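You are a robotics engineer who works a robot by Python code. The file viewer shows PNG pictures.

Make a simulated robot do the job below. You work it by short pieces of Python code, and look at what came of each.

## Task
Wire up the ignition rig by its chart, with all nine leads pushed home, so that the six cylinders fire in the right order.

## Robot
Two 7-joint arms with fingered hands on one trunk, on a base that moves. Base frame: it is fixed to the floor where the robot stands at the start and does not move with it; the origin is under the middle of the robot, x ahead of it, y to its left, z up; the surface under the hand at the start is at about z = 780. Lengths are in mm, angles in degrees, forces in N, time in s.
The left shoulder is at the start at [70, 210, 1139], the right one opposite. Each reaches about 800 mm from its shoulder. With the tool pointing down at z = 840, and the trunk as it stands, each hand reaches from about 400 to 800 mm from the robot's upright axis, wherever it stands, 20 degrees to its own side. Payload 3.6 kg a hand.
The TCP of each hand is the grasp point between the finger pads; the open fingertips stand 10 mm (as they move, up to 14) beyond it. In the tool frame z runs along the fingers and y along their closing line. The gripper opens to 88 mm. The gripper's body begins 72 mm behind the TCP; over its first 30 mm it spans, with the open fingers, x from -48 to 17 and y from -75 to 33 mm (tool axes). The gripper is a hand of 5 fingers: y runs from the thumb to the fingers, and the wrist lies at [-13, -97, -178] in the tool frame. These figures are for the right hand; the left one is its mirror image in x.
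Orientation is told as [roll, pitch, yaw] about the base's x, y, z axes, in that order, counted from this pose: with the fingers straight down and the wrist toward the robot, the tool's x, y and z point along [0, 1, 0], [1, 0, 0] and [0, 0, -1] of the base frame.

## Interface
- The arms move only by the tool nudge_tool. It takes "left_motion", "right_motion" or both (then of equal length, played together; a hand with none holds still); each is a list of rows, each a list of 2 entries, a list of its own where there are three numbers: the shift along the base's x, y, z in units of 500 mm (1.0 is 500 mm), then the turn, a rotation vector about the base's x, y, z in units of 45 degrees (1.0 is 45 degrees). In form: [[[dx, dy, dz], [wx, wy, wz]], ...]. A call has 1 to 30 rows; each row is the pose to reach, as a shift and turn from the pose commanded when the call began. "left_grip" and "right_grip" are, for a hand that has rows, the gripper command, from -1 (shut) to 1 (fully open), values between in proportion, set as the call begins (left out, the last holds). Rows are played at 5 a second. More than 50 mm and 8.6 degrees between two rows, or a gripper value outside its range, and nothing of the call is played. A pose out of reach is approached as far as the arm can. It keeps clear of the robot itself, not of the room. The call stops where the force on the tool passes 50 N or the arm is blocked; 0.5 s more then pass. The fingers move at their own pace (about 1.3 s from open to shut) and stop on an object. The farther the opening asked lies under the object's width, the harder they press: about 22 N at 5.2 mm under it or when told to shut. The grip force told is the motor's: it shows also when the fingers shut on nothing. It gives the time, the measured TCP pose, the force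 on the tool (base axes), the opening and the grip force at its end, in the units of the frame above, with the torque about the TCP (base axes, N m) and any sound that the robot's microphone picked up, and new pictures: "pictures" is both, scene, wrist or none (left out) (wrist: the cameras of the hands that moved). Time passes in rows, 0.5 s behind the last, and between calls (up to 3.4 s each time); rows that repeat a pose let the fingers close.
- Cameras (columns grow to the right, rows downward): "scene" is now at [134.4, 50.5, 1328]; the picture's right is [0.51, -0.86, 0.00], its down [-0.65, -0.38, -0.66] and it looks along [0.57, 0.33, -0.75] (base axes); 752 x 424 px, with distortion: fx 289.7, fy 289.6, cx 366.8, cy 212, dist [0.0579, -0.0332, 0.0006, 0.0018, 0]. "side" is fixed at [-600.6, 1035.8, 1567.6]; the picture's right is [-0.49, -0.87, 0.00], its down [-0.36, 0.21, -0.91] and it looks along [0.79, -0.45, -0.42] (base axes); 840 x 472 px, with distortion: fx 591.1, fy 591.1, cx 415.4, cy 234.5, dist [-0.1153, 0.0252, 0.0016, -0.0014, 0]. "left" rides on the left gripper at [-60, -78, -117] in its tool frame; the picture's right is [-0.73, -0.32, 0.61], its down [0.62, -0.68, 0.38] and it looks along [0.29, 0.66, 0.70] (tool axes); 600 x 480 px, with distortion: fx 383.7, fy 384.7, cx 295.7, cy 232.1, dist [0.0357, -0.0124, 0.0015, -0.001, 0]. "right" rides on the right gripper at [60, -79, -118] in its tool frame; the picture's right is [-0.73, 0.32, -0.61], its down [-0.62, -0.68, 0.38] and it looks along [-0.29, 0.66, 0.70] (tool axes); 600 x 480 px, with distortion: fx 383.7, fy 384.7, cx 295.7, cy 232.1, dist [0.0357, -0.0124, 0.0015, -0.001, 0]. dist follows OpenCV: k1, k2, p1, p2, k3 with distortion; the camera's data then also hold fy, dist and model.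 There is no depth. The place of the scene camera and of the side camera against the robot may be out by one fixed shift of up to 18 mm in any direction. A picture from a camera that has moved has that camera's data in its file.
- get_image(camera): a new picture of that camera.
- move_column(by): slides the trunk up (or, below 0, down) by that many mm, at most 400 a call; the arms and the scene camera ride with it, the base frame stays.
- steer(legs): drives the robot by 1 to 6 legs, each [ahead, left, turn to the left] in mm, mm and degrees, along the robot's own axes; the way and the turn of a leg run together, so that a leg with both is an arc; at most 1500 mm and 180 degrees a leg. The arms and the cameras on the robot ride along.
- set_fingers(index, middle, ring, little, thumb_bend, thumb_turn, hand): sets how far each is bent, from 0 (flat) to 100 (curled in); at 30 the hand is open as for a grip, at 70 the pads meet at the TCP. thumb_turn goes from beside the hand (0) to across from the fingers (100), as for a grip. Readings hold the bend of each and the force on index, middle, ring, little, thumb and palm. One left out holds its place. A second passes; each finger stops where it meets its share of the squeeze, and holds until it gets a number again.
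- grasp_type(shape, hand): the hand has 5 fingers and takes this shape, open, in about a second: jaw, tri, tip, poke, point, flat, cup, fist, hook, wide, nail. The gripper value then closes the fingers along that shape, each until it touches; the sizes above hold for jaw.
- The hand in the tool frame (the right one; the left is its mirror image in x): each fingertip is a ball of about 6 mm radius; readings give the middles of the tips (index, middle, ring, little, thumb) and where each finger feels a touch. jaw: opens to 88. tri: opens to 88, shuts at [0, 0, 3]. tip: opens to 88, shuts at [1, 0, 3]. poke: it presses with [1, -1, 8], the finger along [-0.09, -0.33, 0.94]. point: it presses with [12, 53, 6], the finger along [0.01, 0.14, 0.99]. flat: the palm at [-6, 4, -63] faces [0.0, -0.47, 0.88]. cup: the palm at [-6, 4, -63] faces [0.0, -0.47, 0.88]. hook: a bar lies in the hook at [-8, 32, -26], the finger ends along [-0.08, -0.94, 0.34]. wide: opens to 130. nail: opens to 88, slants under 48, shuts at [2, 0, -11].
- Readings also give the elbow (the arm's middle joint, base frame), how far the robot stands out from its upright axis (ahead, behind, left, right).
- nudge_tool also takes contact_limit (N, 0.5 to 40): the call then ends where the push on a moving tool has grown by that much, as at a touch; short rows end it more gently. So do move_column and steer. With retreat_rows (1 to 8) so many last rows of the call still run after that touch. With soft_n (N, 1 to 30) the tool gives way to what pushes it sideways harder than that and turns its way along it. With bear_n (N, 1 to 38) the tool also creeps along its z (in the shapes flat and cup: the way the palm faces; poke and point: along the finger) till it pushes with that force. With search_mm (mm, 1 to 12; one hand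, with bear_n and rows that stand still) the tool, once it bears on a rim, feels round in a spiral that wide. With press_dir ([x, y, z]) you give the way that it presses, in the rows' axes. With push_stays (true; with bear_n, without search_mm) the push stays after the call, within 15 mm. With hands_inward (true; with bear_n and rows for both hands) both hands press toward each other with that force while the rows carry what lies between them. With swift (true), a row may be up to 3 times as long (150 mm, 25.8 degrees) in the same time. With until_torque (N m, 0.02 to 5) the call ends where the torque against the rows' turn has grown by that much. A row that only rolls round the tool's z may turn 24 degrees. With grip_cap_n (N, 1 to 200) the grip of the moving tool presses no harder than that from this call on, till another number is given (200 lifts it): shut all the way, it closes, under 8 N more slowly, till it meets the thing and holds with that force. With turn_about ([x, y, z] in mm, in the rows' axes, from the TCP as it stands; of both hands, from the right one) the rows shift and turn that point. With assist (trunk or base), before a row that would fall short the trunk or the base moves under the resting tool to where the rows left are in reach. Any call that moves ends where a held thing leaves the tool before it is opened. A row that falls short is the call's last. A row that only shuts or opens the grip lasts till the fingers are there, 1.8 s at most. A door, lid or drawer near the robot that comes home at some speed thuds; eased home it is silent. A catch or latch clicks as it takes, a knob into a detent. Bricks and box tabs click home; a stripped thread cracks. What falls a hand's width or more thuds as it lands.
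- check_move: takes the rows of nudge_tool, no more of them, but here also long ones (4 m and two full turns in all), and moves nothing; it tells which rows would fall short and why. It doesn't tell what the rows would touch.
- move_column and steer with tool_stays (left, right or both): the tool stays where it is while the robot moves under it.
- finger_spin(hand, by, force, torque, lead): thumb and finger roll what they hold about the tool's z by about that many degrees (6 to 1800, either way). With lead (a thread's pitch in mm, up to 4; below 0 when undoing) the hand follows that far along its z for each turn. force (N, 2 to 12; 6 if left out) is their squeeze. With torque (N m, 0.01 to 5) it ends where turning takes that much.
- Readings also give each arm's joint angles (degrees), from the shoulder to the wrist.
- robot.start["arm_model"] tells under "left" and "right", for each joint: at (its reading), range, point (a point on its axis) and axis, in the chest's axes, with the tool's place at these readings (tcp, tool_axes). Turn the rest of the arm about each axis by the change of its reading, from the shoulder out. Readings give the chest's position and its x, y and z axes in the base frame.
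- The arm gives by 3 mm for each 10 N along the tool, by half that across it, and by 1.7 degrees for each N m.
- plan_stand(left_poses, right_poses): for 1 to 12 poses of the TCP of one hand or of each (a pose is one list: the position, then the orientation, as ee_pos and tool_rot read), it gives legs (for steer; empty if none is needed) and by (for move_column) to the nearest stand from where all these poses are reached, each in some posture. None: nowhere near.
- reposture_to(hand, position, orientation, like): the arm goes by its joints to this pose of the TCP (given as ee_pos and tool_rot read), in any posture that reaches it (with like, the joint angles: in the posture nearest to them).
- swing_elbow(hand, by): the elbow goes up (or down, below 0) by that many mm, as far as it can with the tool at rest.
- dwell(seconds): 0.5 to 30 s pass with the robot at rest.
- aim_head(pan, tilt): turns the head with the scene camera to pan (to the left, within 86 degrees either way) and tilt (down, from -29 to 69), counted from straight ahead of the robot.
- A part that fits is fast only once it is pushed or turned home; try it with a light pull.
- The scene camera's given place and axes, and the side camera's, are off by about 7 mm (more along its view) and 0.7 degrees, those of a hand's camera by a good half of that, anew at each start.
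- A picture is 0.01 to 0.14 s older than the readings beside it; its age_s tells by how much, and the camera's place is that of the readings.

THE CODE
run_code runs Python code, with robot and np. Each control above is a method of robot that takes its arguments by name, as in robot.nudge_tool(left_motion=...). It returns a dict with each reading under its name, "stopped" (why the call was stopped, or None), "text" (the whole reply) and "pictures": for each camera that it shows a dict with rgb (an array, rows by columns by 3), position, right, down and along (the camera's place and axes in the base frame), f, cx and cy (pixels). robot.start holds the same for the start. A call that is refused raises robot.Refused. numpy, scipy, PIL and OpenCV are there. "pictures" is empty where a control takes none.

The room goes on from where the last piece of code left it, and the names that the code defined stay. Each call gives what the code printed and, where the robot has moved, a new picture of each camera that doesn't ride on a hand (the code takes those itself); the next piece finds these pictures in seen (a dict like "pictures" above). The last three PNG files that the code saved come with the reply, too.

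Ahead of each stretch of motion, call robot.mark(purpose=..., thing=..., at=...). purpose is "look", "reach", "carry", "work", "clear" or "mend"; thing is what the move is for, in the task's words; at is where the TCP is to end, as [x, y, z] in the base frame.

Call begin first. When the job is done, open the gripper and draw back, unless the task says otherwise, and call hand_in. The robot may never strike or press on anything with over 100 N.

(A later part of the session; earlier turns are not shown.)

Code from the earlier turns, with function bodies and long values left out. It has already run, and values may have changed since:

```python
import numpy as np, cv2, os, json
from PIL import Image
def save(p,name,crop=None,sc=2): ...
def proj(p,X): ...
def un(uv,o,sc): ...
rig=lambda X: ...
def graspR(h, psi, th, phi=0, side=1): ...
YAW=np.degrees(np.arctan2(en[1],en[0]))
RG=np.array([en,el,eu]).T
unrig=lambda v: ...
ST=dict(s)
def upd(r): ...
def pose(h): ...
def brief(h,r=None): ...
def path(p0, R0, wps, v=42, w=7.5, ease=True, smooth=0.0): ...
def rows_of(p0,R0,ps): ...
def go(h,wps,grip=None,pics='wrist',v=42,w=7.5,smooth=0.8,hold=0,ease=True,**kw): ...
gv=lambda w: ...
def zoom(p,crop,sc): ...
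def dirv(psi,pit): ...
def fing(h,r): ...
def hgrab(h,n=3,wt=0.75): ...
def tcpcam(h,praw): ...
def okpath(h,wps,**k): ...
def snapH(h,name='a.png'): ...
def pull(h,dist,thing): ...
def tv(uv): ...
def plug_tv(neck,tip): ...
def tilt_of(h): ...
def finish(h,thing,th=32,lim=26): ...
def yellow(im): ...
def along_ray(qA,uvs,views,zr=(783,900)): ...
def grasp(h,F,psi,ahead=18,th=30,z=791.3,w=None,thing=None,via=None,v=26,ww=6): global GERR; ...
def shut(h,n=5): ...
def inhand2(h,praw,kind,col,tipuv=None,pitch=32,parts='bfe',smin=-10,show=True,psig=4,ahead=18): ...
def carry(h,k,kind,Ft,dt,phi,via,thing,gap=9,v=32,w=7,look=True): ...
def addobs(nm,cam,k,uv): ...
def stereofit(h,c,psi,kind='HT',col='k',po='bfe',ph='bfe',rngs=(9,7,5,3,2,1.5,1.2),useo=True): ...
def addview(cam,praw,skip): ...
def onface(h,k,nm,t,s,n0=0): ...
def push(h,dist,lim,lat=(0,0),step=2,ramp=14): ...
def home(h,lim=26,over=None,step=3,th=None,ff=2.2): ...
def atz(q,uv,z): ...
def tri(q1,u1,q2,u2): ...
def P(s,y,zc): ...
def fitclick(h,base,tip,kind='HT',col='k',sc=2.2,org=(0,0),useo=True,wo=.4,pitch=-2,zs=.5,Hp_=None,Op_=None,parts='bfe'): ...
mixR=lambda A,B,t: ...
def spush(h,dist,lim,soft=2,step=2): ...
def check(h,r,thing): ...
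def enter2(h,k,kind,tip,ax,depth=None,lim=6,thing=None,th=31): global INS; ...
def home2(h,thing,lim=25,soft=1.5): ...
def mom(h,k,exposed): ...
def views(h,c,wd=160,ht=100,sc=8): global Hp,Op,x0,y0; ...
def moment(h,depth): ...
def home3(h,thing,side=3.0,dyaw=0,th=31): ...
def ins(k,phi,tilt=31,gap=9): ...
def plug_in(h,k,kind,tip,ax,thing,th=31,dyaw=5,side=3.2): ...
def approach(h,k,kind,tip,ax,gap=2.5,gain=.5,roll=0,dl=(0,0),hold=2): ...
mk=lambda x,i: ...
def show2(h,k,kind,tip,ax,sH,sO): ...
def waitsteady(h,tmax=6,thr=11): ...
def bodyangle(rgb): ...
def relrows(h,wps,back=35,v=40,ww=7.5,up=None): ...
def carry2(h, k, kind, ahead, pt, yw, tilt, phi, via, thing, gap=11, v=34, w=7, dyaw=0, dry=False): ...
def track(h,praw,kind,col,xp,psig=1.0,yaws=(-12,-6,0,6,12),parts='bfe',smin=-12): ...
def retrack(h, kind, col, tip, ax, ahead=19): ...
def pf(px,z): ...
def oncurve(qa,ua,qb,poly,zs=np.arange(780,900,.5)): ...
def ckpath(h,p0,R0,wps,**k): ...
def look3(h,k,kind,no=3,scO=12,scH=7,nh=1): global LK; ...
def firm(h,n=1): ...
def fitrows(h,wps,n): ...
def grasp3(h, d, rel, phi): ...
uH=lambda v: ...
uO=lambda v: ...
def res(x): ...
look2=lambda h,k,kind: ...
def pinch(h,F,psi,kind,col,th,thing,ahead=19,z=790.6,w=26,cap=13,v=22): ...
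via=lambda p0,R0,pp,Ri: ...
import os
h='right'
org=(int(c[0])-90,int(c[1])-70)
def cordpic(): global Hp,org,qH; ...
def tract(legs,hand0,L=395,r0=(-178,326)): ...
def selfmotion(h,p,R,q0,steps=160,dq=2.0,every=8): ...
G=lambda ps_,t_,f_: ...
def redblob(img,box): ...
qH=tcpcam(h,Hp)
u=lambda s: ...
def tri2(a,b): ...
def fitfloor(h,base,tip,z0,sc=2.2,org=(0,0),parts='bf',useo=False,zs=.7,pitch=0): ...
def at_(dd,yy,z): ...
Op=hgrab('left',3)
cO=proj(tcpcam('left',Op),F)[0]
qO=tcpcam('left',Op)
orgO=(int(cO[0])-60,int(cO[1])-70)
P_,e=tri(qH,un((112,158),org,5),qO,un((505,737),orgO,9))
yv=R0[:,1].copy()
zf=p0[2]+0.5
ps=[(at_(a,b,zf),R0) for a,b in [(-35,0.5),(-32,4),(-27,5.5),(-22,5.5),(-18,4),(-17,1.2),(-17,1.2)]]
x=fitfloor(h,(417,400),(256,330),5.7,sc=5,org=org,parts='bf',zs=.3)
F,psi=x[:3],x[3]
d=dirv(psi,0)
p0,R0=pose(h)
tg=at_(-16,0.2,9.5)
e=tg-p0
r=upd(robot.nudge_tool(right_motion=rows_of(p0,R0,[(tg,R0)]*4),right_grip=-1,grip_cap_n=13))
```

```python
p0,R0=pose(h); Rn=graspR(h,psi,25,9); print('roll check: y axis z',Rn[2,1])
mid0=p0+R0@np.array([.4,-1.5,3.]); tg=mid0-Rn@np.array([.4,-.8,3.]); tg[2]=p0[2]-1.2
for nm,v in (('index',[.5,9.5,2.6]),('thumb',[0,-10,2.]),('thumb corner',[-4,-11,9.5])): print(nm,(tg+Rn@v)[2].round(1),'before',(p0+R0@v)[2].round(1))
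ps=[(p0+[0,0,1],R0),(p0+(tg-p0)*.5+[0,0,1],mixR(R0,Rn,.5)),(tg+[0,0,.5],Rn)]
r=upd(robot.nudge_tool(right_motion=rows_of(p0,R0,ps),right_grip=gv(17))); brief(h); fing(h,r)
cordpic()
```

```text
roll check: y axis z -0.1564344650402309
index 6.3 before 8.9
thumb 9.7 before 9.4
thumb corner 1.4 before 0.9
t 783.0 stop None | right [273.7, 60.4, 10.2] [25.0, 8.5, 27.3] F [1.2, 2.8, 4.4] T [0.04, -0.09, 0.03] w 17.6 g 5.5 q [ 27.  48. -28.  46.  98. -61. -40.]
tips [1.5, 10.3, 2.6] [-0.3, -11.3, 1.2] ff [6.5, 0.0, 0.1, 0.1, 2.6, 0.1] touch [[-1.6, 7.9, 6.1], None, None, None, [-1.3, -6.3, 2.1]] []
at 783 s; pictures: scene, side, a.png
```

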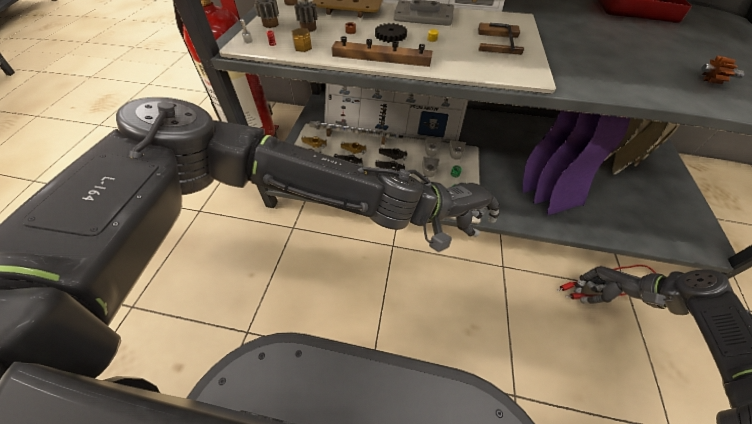

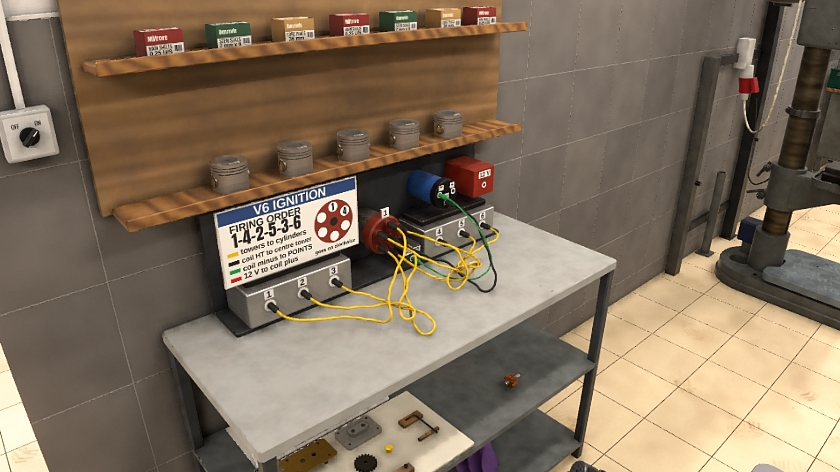

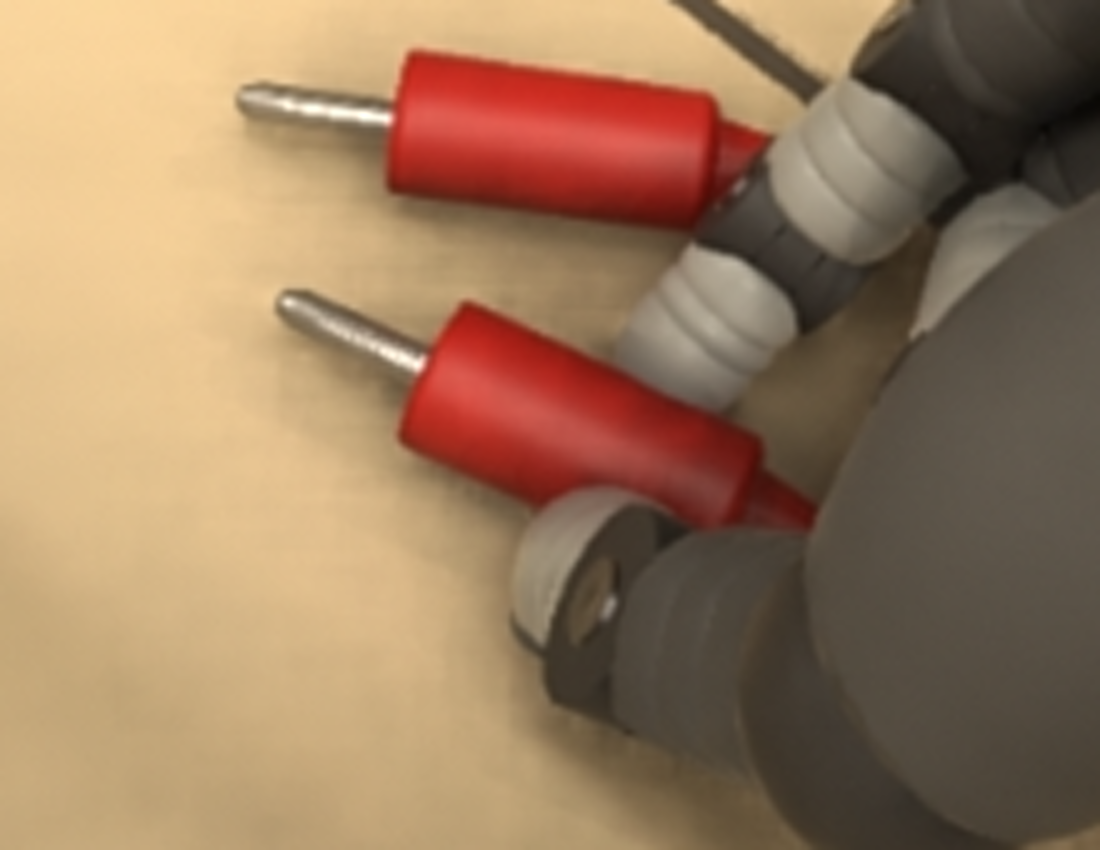

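```python
p0,R0=pose(h)
r=upd(robot.nudge_tool(right_motion=rows_of(p0,R0,[(p0+[0,0,.3],R0)]*3),right_grip=-1,grip_cap_n=13)); brief(h); fing(h,r)
cordpic()
p0,R0=pose(h)
for nm,Rt in {'a':G(60,85,0),'b':G(45,90,0),'c':G(80,90,0)}.items():
    wps=[(p0+[0,0,40],R0),(unrig([-450,-240,230]),mixR(R0,Rt,.6)),(unrig([-450,-220,400]),Rt),(unrig([-450,-215,560]),Rt)]
    print(nm,okpath(h,wps,v=26,w=6))
```

```text
t 783.9 stop None | right [273.6, 60.0, 10.6] [25.0, 8.6, 27.3] F [0.4, 0.7, 5.2] T [0.04, -0.01, 0.02] w 12.9 g 13.0 q [ 27.  48. -28.  46.  98. -61. -40.]
tips [1.5, 10.3, 2.6] [0.3, -8.6, 1.8] ff [11.3, 0.1, 0.0, 0.0, 9.9, 0.0] touch [[0.1, 6.6, 2.8], None, None, None, [-0.8, -5.6, 2.9]] []
a (24, 'every row is in reach')
b (25, 'every row is in reach')
c (23, 'every row is in reach')
at 784 s; pictures: scene, side, a.png
```

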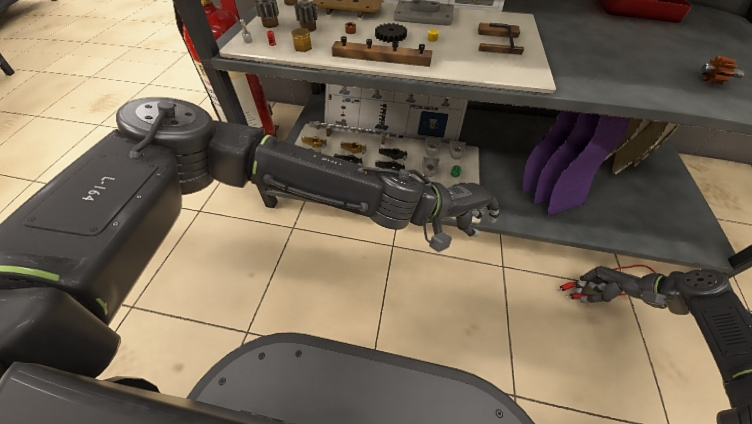

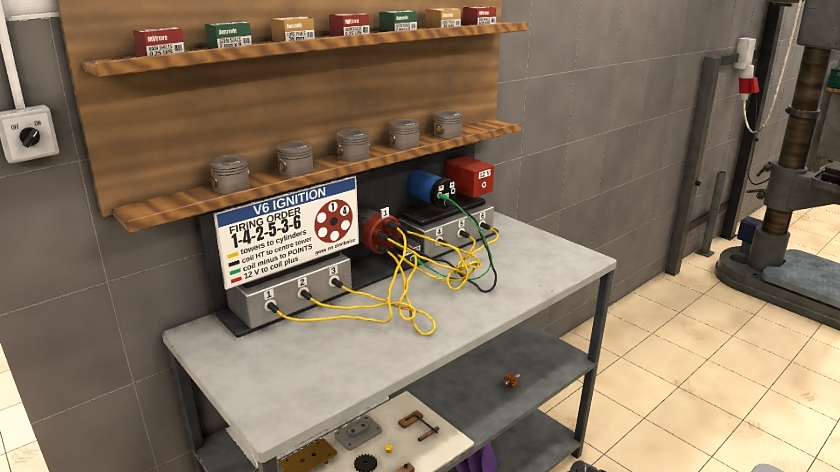

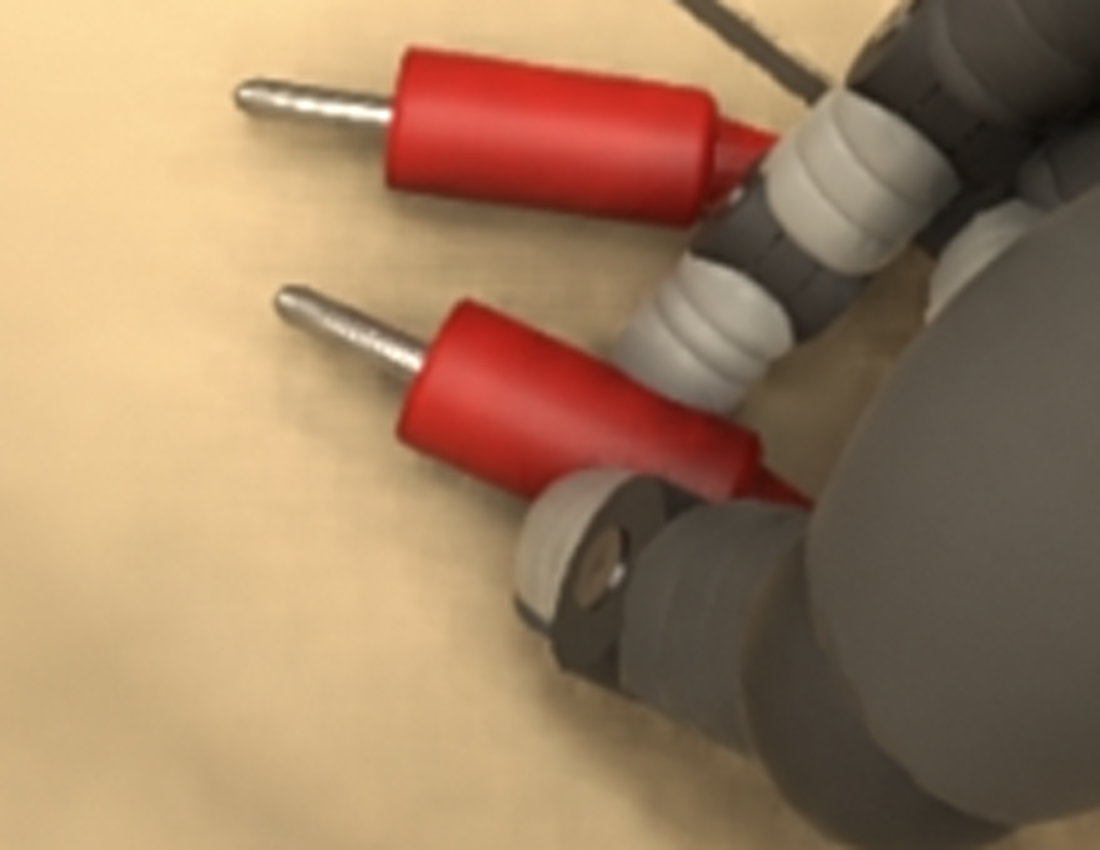

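```python
p0,R0=pose(h); Rt=G(60,85,0)
wps=[(p0+[0,0,35],R0),(unrig([-445,-240,220]),mixR(R0,Rt,.55)),(unrig([-440,-232,390]),Rt)]
ps=path(p0,R0,wps,v=24,w=5.5,smooth=.7,ease=False)
ps=[(p0+[0,0,5],R0)]+ps+[(unrig([-440,-232,z]),Rt) for z in (412,432,450,466,479,489,496,500)]
rows=rows_of(p0,R0,ps); t=robot.check_move(right_motion=rows)['text']; print(len(rows),t[:100])
ext=[(unrig([-350,-120,545]),Rt),(unrig([-260,-10,545]),Rt),(unrig([-255,-150,430]),mixR(Rt,G(5,32,14),.4)),(unrig([-240,-300,215]),G(5,32,14))]
print(robot.check_move(right_motion=rows[::2]+rows_of(p0,R0,ext))['text'][:200])
if t.startswith('every'):
    robot.mark(purpose='mend',thing='red lead: lift it from the floor back to the table',at=ps[-1][0].tolist())
    r=upd(robot.nudge_tool(right_motion=rows)); brief(h); fing(h,r)
    snapH(h); Op=hgrab('left',1); save(Op['rgb'],'b.png',sc=2.2)
```

```text
26 every row is in reach
right fingertips at the last pose, as now bent (base frame): [[282.0, 76.0, 49
every row is in reach
right fingertips at the last pose, as now bent (base frame): [[486.0, 42.0, 210.0], [453.0, 35.0, 250.0], [437.0, 33.0, 249.0], [427.0, 31.0, 247.0], [479.0, 60.0, 214.0]]
t 785.2 stop stopped in row 5 (right hand): the held thing left the tool; the commanded pose is now the measured one | right [272.8, 61.8, 40.3] [26.0, 8.3, 26.5] F [-0.5, -0.6, 0.8] T [-0.01, 0.0, -0.01] w 0.2 g 3.6 q [ 24.  52. -26.  55.  98. -61. -34.]
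tips [0.5, 5.0, 4.6] [-0.1, -6.5, 3.3] ff [0.0, 0.0, 0.0, 0.0, 0.1, 0.0] touch None []
at 785 s; pictures: scene, side, a.png, b.png
```

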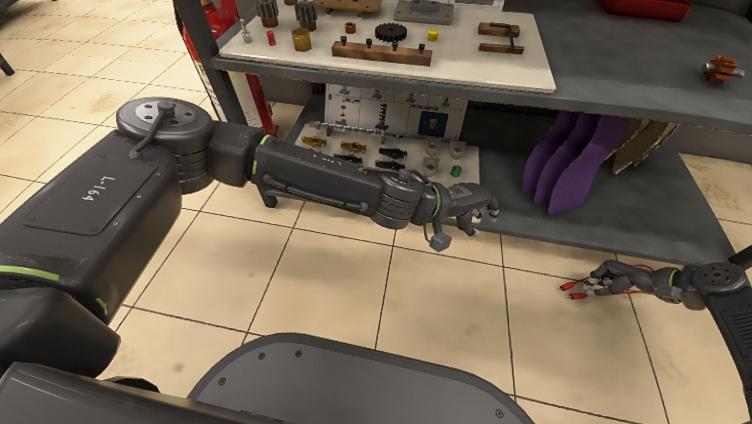

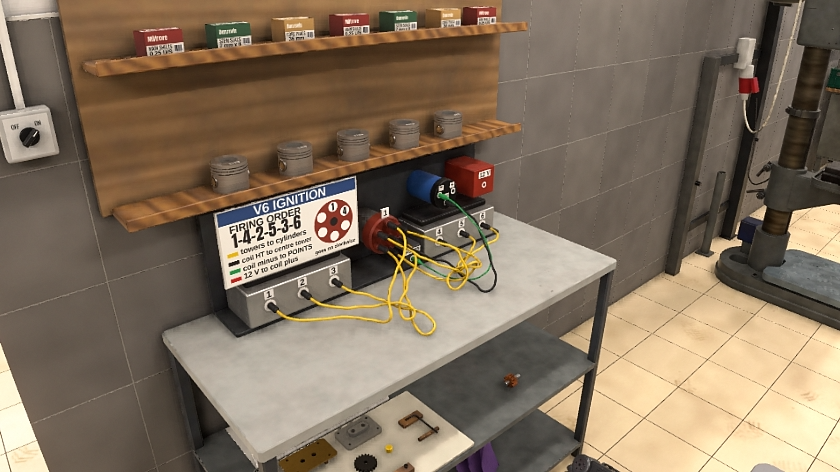

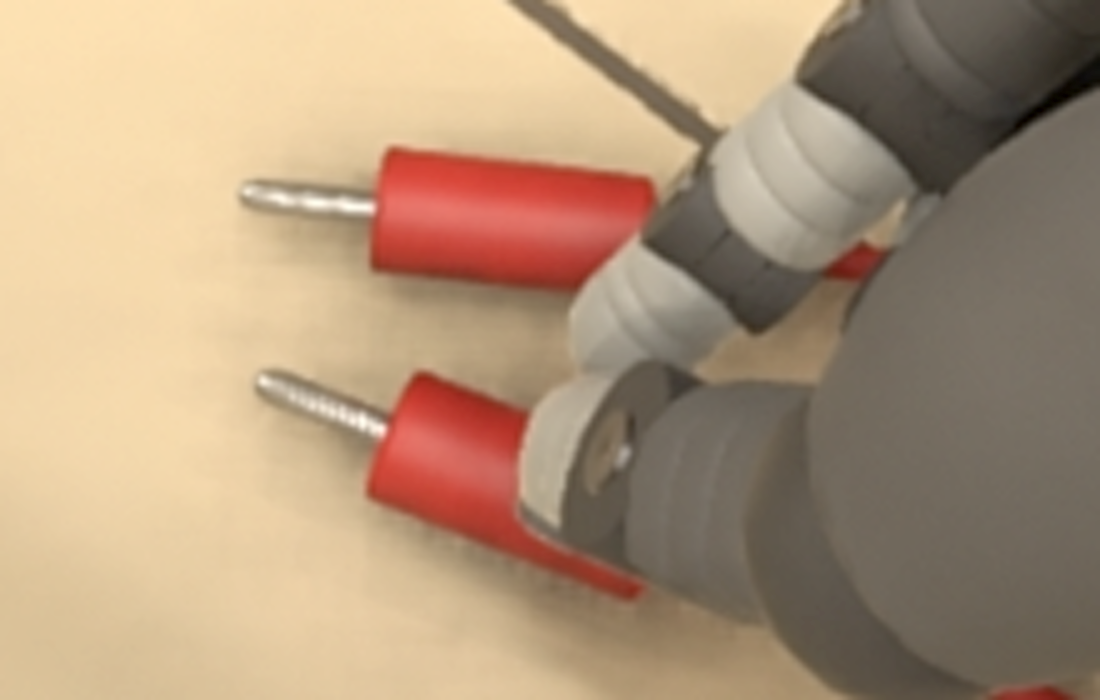

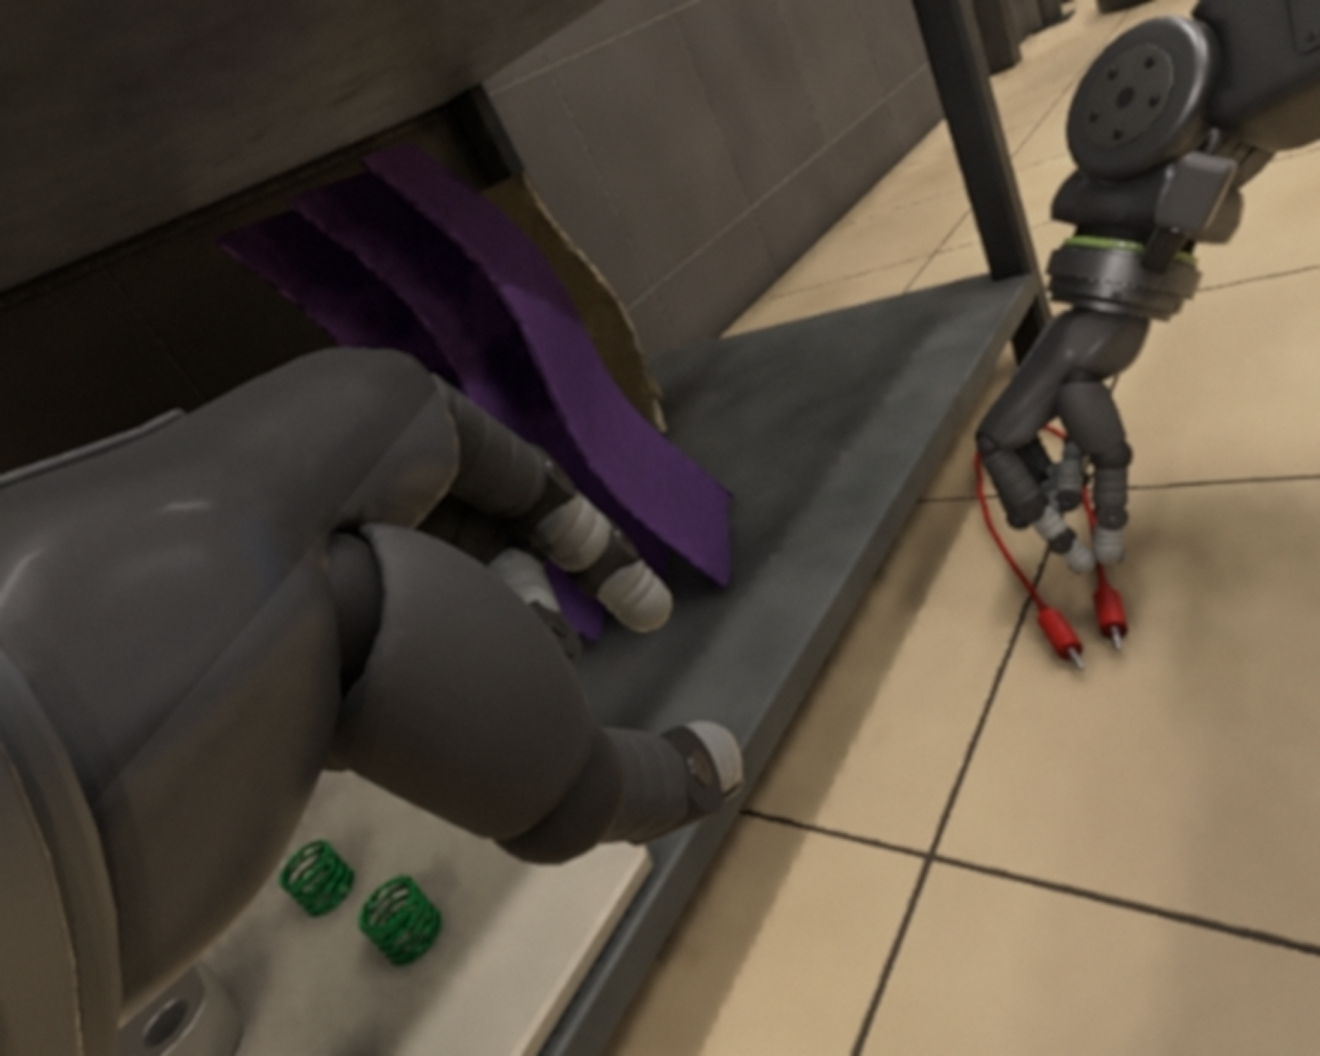

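```python
robot.mark(purpose='mend',thing='red lead on the floor: take a plug with the nail grip',at=at_(-14,0,6).tolist())
r=upd(robot.grasp_type(shape='nail',hand='right')); brief(h); fing(h,r)
p0,R0=pose(h); Rn=graspR(h,psi,0,0)
tg=F-14*d; tg[2]=30
print(okpath(h,[(tg,Rn),(tg-[0,0,28],Rn)],v=15,w=7))
r=go(h,[(tg,Rn)],grip=gv(23),v=15,w=6,hold=1,pics='none'); fing(h,r); print(ST['right_fingertips'])
cordpic(); Op=hgrab('left',3); cO=proj(tcpcam('left',Op),F)[0]; orgO=(int(cO[0])-70,int(cO[1])-90); Image.fromarray(zoom(Op,(orgO[0],orgO[1],orgO[0]+130,orgO[1]+120),8)).save('b.png')
```

```text
t 786.1 stop None | right [272.8, 61.6, 39.8] [26.0, 8.3, 26.5] F [-0.8, -0.2, -0.5] T [0.01, -0.01, -0.02] w 79.4 g 0.0 q [ 24.  52. -26.  55.  98. -61. -34.]
tips [-0.4, 44.5, 3.4] [-0.2, -48.6, 2.6] ff [0.0, 0.0, 0.1, 0.0, 0.0, 0.0] touch None []
(8, 'every row is in reach')
t 788.6 stop None | right [273.3, 66.7, 29.7] [-0.3, -0.1, 27.3] F [0.0, 0.0, 0.2] T [0.02, -0.02, -0.01] w 23.3 g 0.0 q [ 10.  61. -29.  82.  71. -34. -14.]
tips [2.1, 18.4, -10.7] [1.3, -18.9, -12.1] ff [0.0, 0.0, 0.0, 0.1, 0.1, 0.1] touch None []
[[2.1, 18.4, -10.7], [-7.0, -3.1, -40.2], [-21.4, -6.0, -45.2], [-31.2, -7.2, -52.5], [1.3, -18.9, -12.1]]
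at 789 s; pictures: scene, side, a.png, b.png
```

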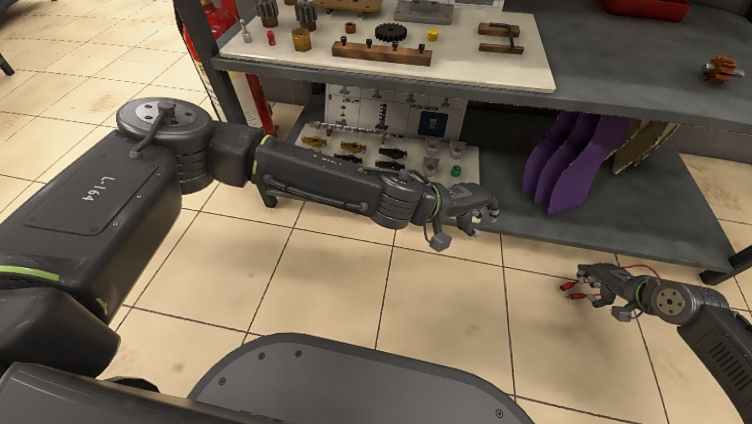

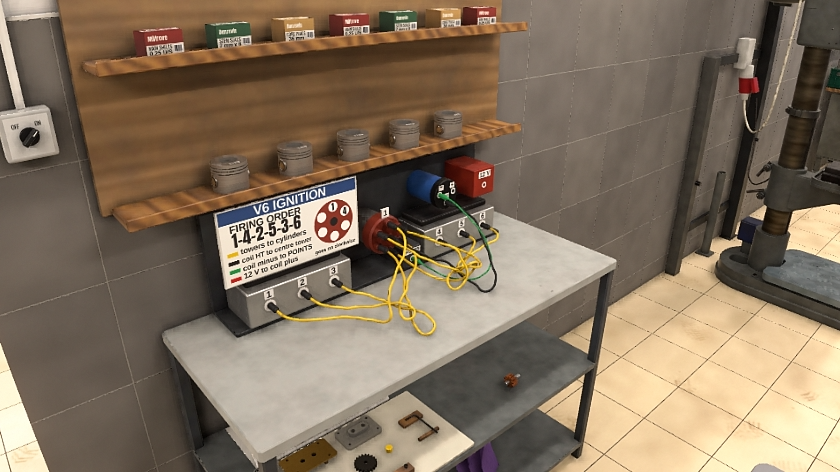

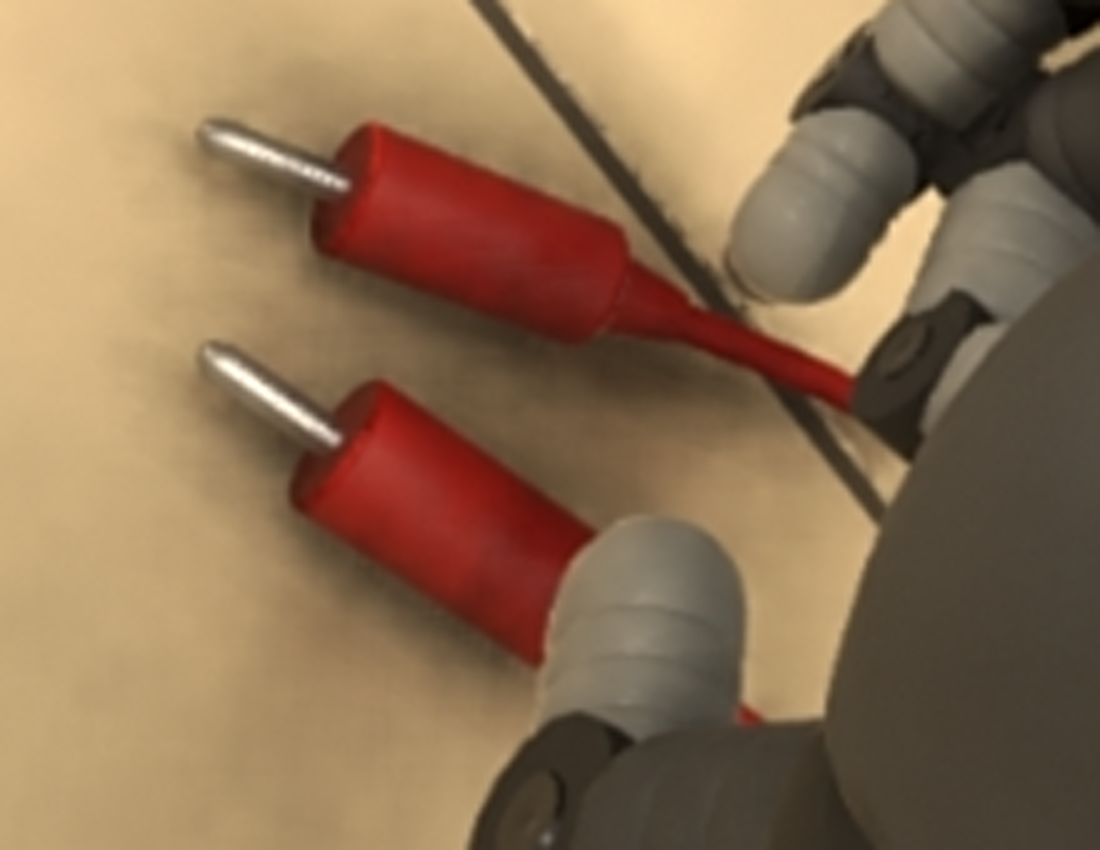

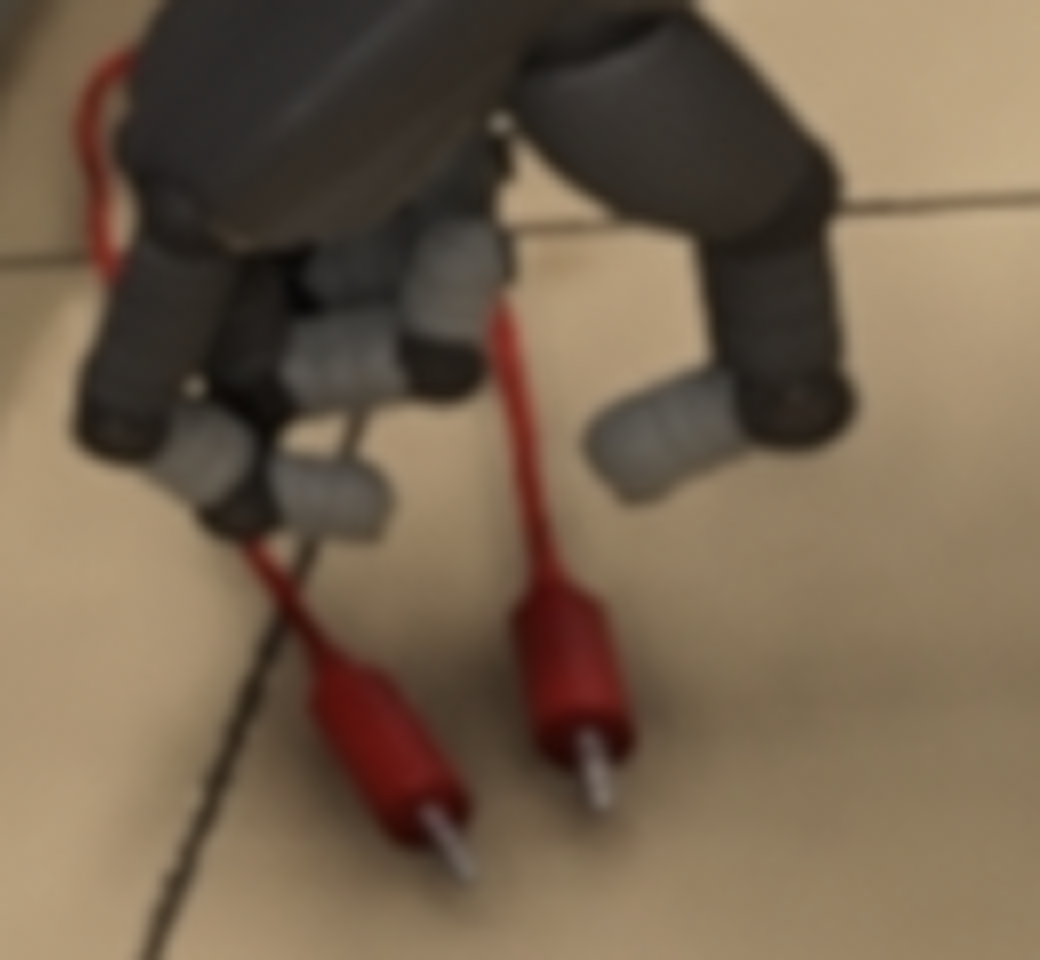

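```python
x=fitfloor(h,(336,441),(201,350),5.9,sc=5,org=org,parts='bf',zs=.3)
F,psi=x[:3],x[3]; d=dirv(psi,0)
Bf=atz(qH,un((347,186),org,5),5.9); Br=atz(qH,un((600,285),org,5),5.9)
Rg=graspR(h,psi,19,0); yv=Rg[:,1]
print('B front d,y',(Bf-F)@d,(Bf-F)@yv,'rear',(Br-F)@d,(Br-F)@yv)
robot.mark(purpose='mend',thing='red lead on the floor: pinch a plug',at=at_(-16,0,10).tolist())
r=upd(robot.grasp_type(shape='tip',hand='right')); fing(h,r)
r=go(h,[(at_(-18,-1.5,27),Rg)],grip=gv(20),v=12,w=4.5,hold=2,pics='none'); fing(h,r)
p0,R0=pose(h); tg=at_(-16.5,-0.3,14)
ps=[(p0+(tg-p0)*f,Rg) for f in (.4,.8,1)]+[(tg-[0,0,t],Rg) for t in np.arange(1.2,7.3,1.0)]
r=upd(robot.nudge_tool(right_motion=rows_of(p0,R0,ps),contact_limit=2)); brief(h); fing(h,r)
cordpic(); Op=hgrab('left',3); Image.fromarray(zoom(Op,(orgO[0],orgO[1],orgO[0]+130,orgO[1]+120),8)).save('b.png')
```

```text
plug front [-447.5 -226.5    5.9] psi rig 108.0 pitch 0.6 rms 0.10
B front d,y 10.374835666932038 20.915931897400515 rear -16.372772430991365 28.819743315507726
tips [0.4, 46.5, 2.6] [2.1, -47.7, 2.5] ff [0.1, 0.0, 0.0, 0.1, 0.0, 0.0] touch None []
t 791.7 stop None | right [271.2, 62.9, 28.4] [19.3, 0.1, 29.6] F [-0.2, -0.2, 0.2] T [-0.01, 0.01, 0.0] w 20.9 g 0.0 q [ 16.  54. -23.  61. 101. -52. -43.]
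tips [-0.4, 14.6, 2.8] [0.1, -17.6, 1.7] ff [0.0, 0.0, 0.0, 0.0, 0.0, 0.0] touch None []
t 794.0 stop stopped in row 9 (right hand): the force on the tool changed by as much as was asked; the commanded pose now lies on the row's line, as far along as the tool got | right [272.2, 63.4, 10.1] [18.9, 0.1, 29.6] F [0.1, -0.5, 0.9] T [0.01, -0.03, -0.01] w 20.2 g 0.0 q [ 17.  51. -24.  57. 101. -52. -46.]
tips [0.0, 15.9, 3.3] [0.1, -17.6, 1.7] ff [0.9, 0.1, 0.1, 0.0, 0.1, 0.1] touch [[-2.8, 17.6, 8.8], None, None, None, None] []
at 794 s; pictures: scene, side, a.png, b.png
```

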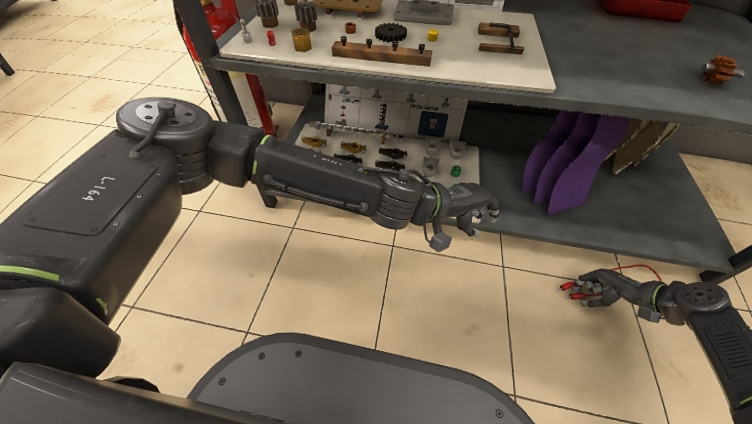

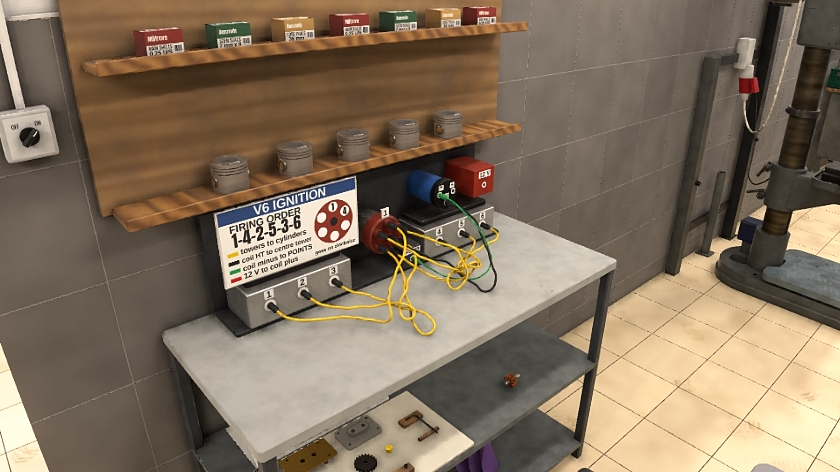

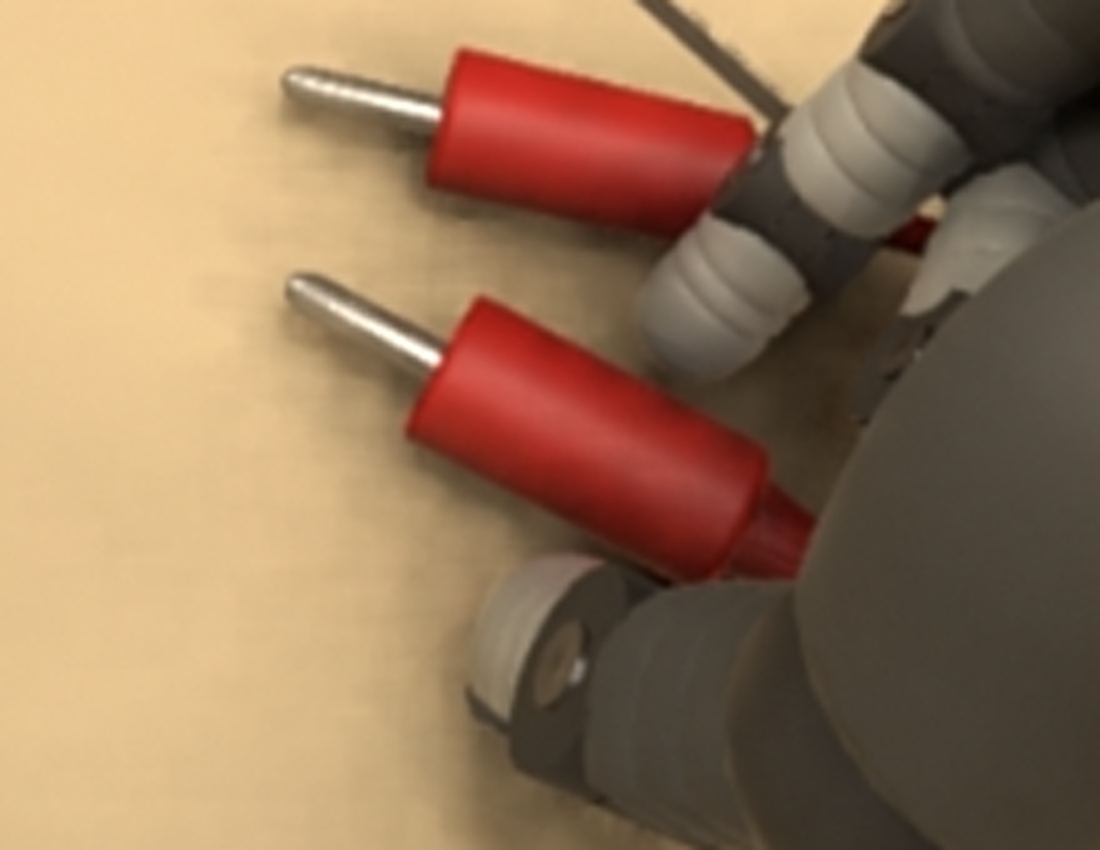

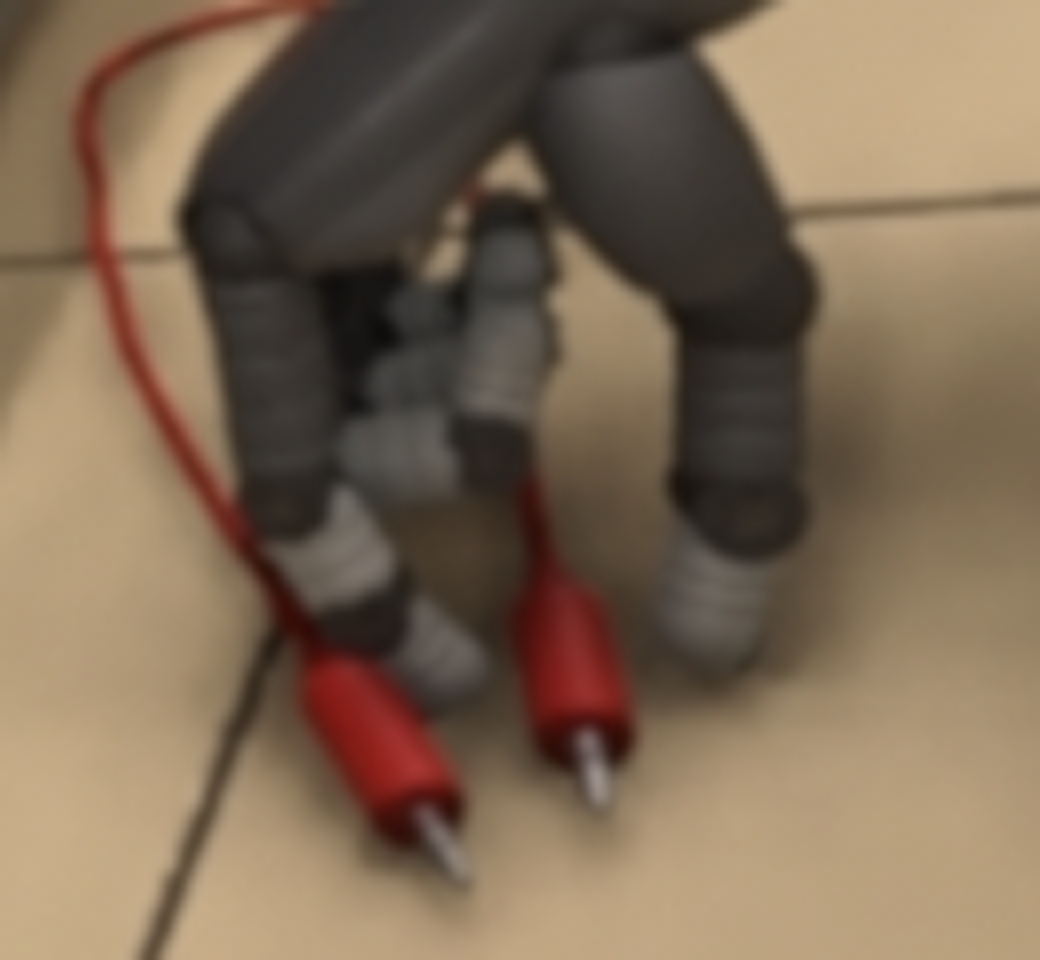

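```python
p0,R0=pose(h)
r=upd(robot.nudge_tool(right_motion=rows_of(p0,R0,[(p0+[0,0,.2],R0)]*4),right_grip=-1,grip_cap_n=13)); brief(h); fing(h,r)
cordpic(); os.replace('a.png','b.png')
p0,R0=pose(h)
r=upd(robot.nudge_tool(right_motion=rows_of(p0,R0,[(p0+[0,0,t],R0) for t in (1,3,6,10,15,20)]))); brief(h); fing(h,r)
cordpic()
```

```text
t 795.7 stop None | right [272.1, 63.2, 10.0] [18.9, 0.2, 29.6] F [0.7, -0.6, 0.5] T [-0.01, 0.0, 0.01] w 9.5 g 5.8 q [ 17.  51. -24.  57. 101. -52. -46.]
tips [1.1, 8.7, 2.9] [0.2, -11.0, 2.5] ff [5.4, 0.1, 0.0, 0.0, 5.1, 0.0] touch [[0.3, 5.5, 3.8], None, None, None, [0.7, -6.7, 2.1]] []
t 797.4 stop None | right [272.5, 62.9, 30.3] [18.9, 0.2, 29.6] F [-0.5, 0.1, -0.4] T [0.0, -0.01, -0.02] w 7.8 g 5.2 q [ 16.  54. -23.  62. 100. -52. -42.]
tips [0.7, 8.5, 3.6] [-0.3, -12.7, 2.0] ff [4.9, 0.1, 0.1, 0.0, 4.9, 0.1] touch [[1.3, 5.9, 4.2], None, None, None, [0.2, -7.1, 1.7]] []
at 797 s; pictures: scene, side, b.png, a.png
```

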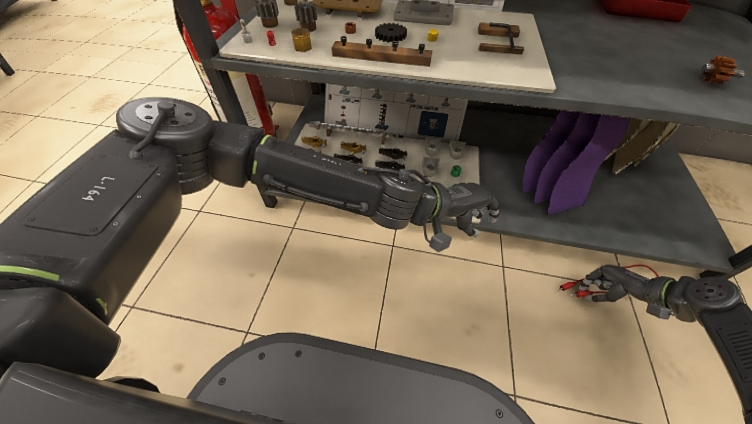

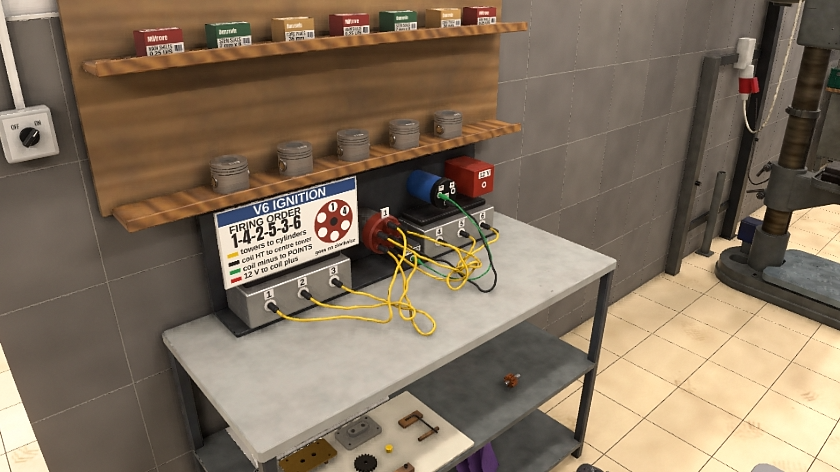

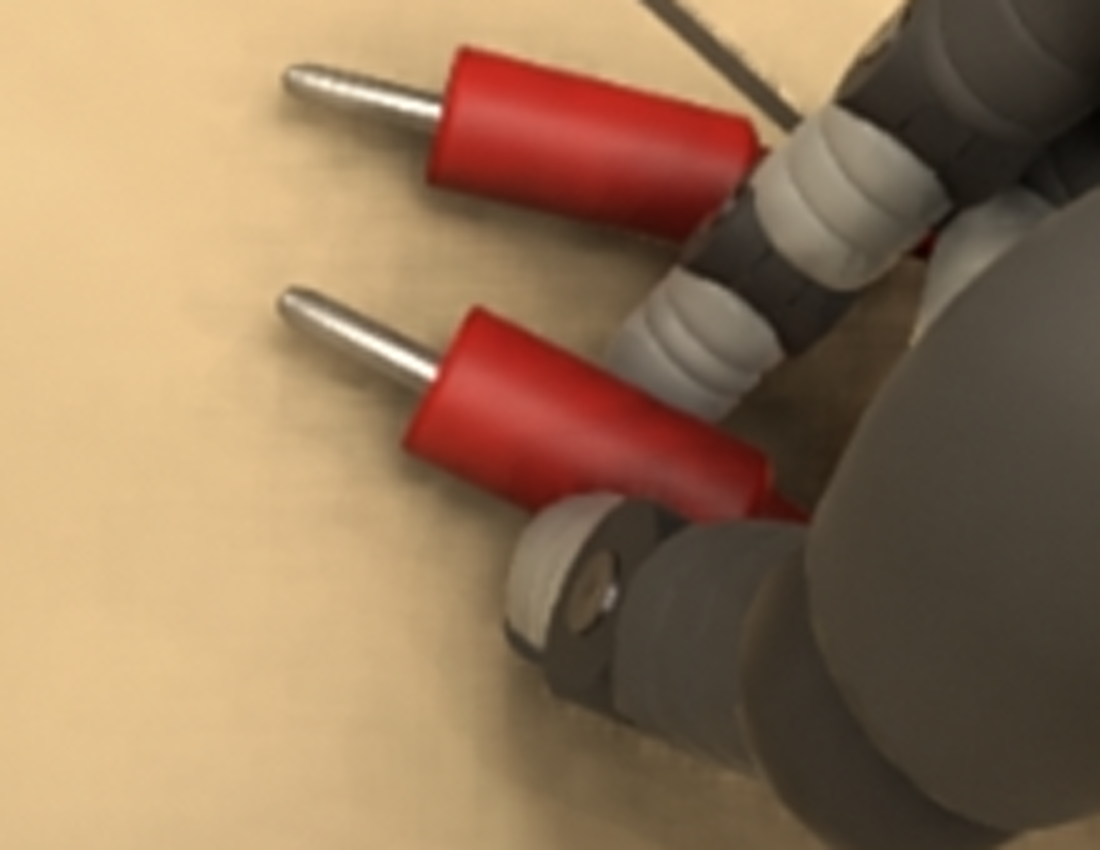

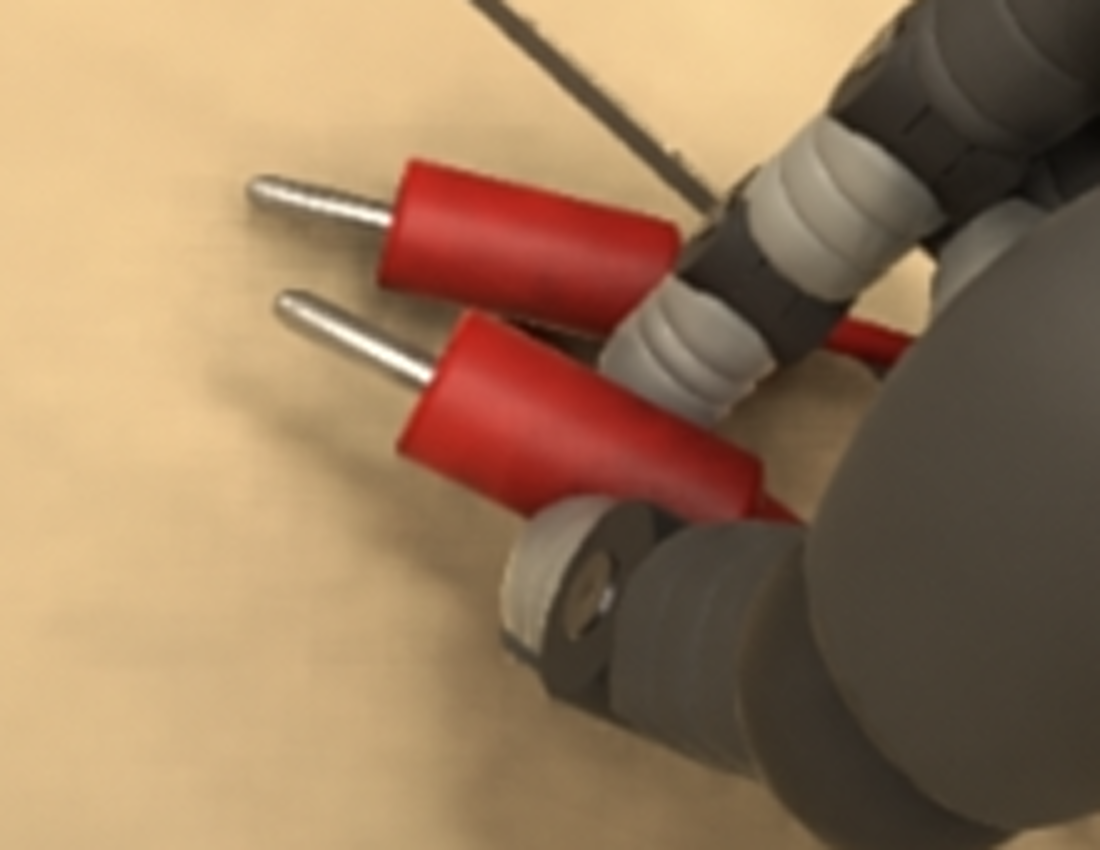

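```python
p0,R0=pose(h); Rt=G(60,92,0)
wps=[(unrig([-443,-238,200]),mixR(R0,Rt,.55)),(unrig([-440,-230,385]),Rt)]
ps=path(p0,R0,wps,v=23,w=5.6,smooth=.7,ease=False)
ps=[(p0+[0,0,7],R0)]+ps+[(unrig([-440,-230,z]),Rt) for z in (407,428,447,464,478,489,496,500)]
rows=rows_of(p0,R0,ps); t=robot.check_move(right_motion=rows)['text']; print(len(rows),t[:30])
if t.startswith('every'):
    robot.mark(purpose='mend',thing='red lead: lift it from the floor back to the table',at=ps[-1][0].tolist())
    r=upd(robot.nudge_tool(right_motion=rows)); brief(h); fing(h,r)
    snapH(h); Op=hgrab('left',1); save(Op['rgb'],'b.png',sc=2.2)
```

```text
26 every row is in reach
right fi
t 802.9 stop None | right [271.0, 77.2, 499.5] [91.7, 0.1, -18.4] F [-0.1, 0.0, -0.1] T [-0.02, 0.02, 0.03] w 8.1 g 5.5 q [-42.  70.  56. 110. 134. -24.  40.]
tips [0.7, 8.5, 3.6] [-0.6, -11.3, 1.9] ff [4.7, 0.1, 0.1, 0.0, 4.7, 0.0] touch [[0.1, 5.5, 3.5], None, None, None, [-0.3, -6.3, 2.5]] []
at 804 s; pictures: scene, side, a.png, b.png
```

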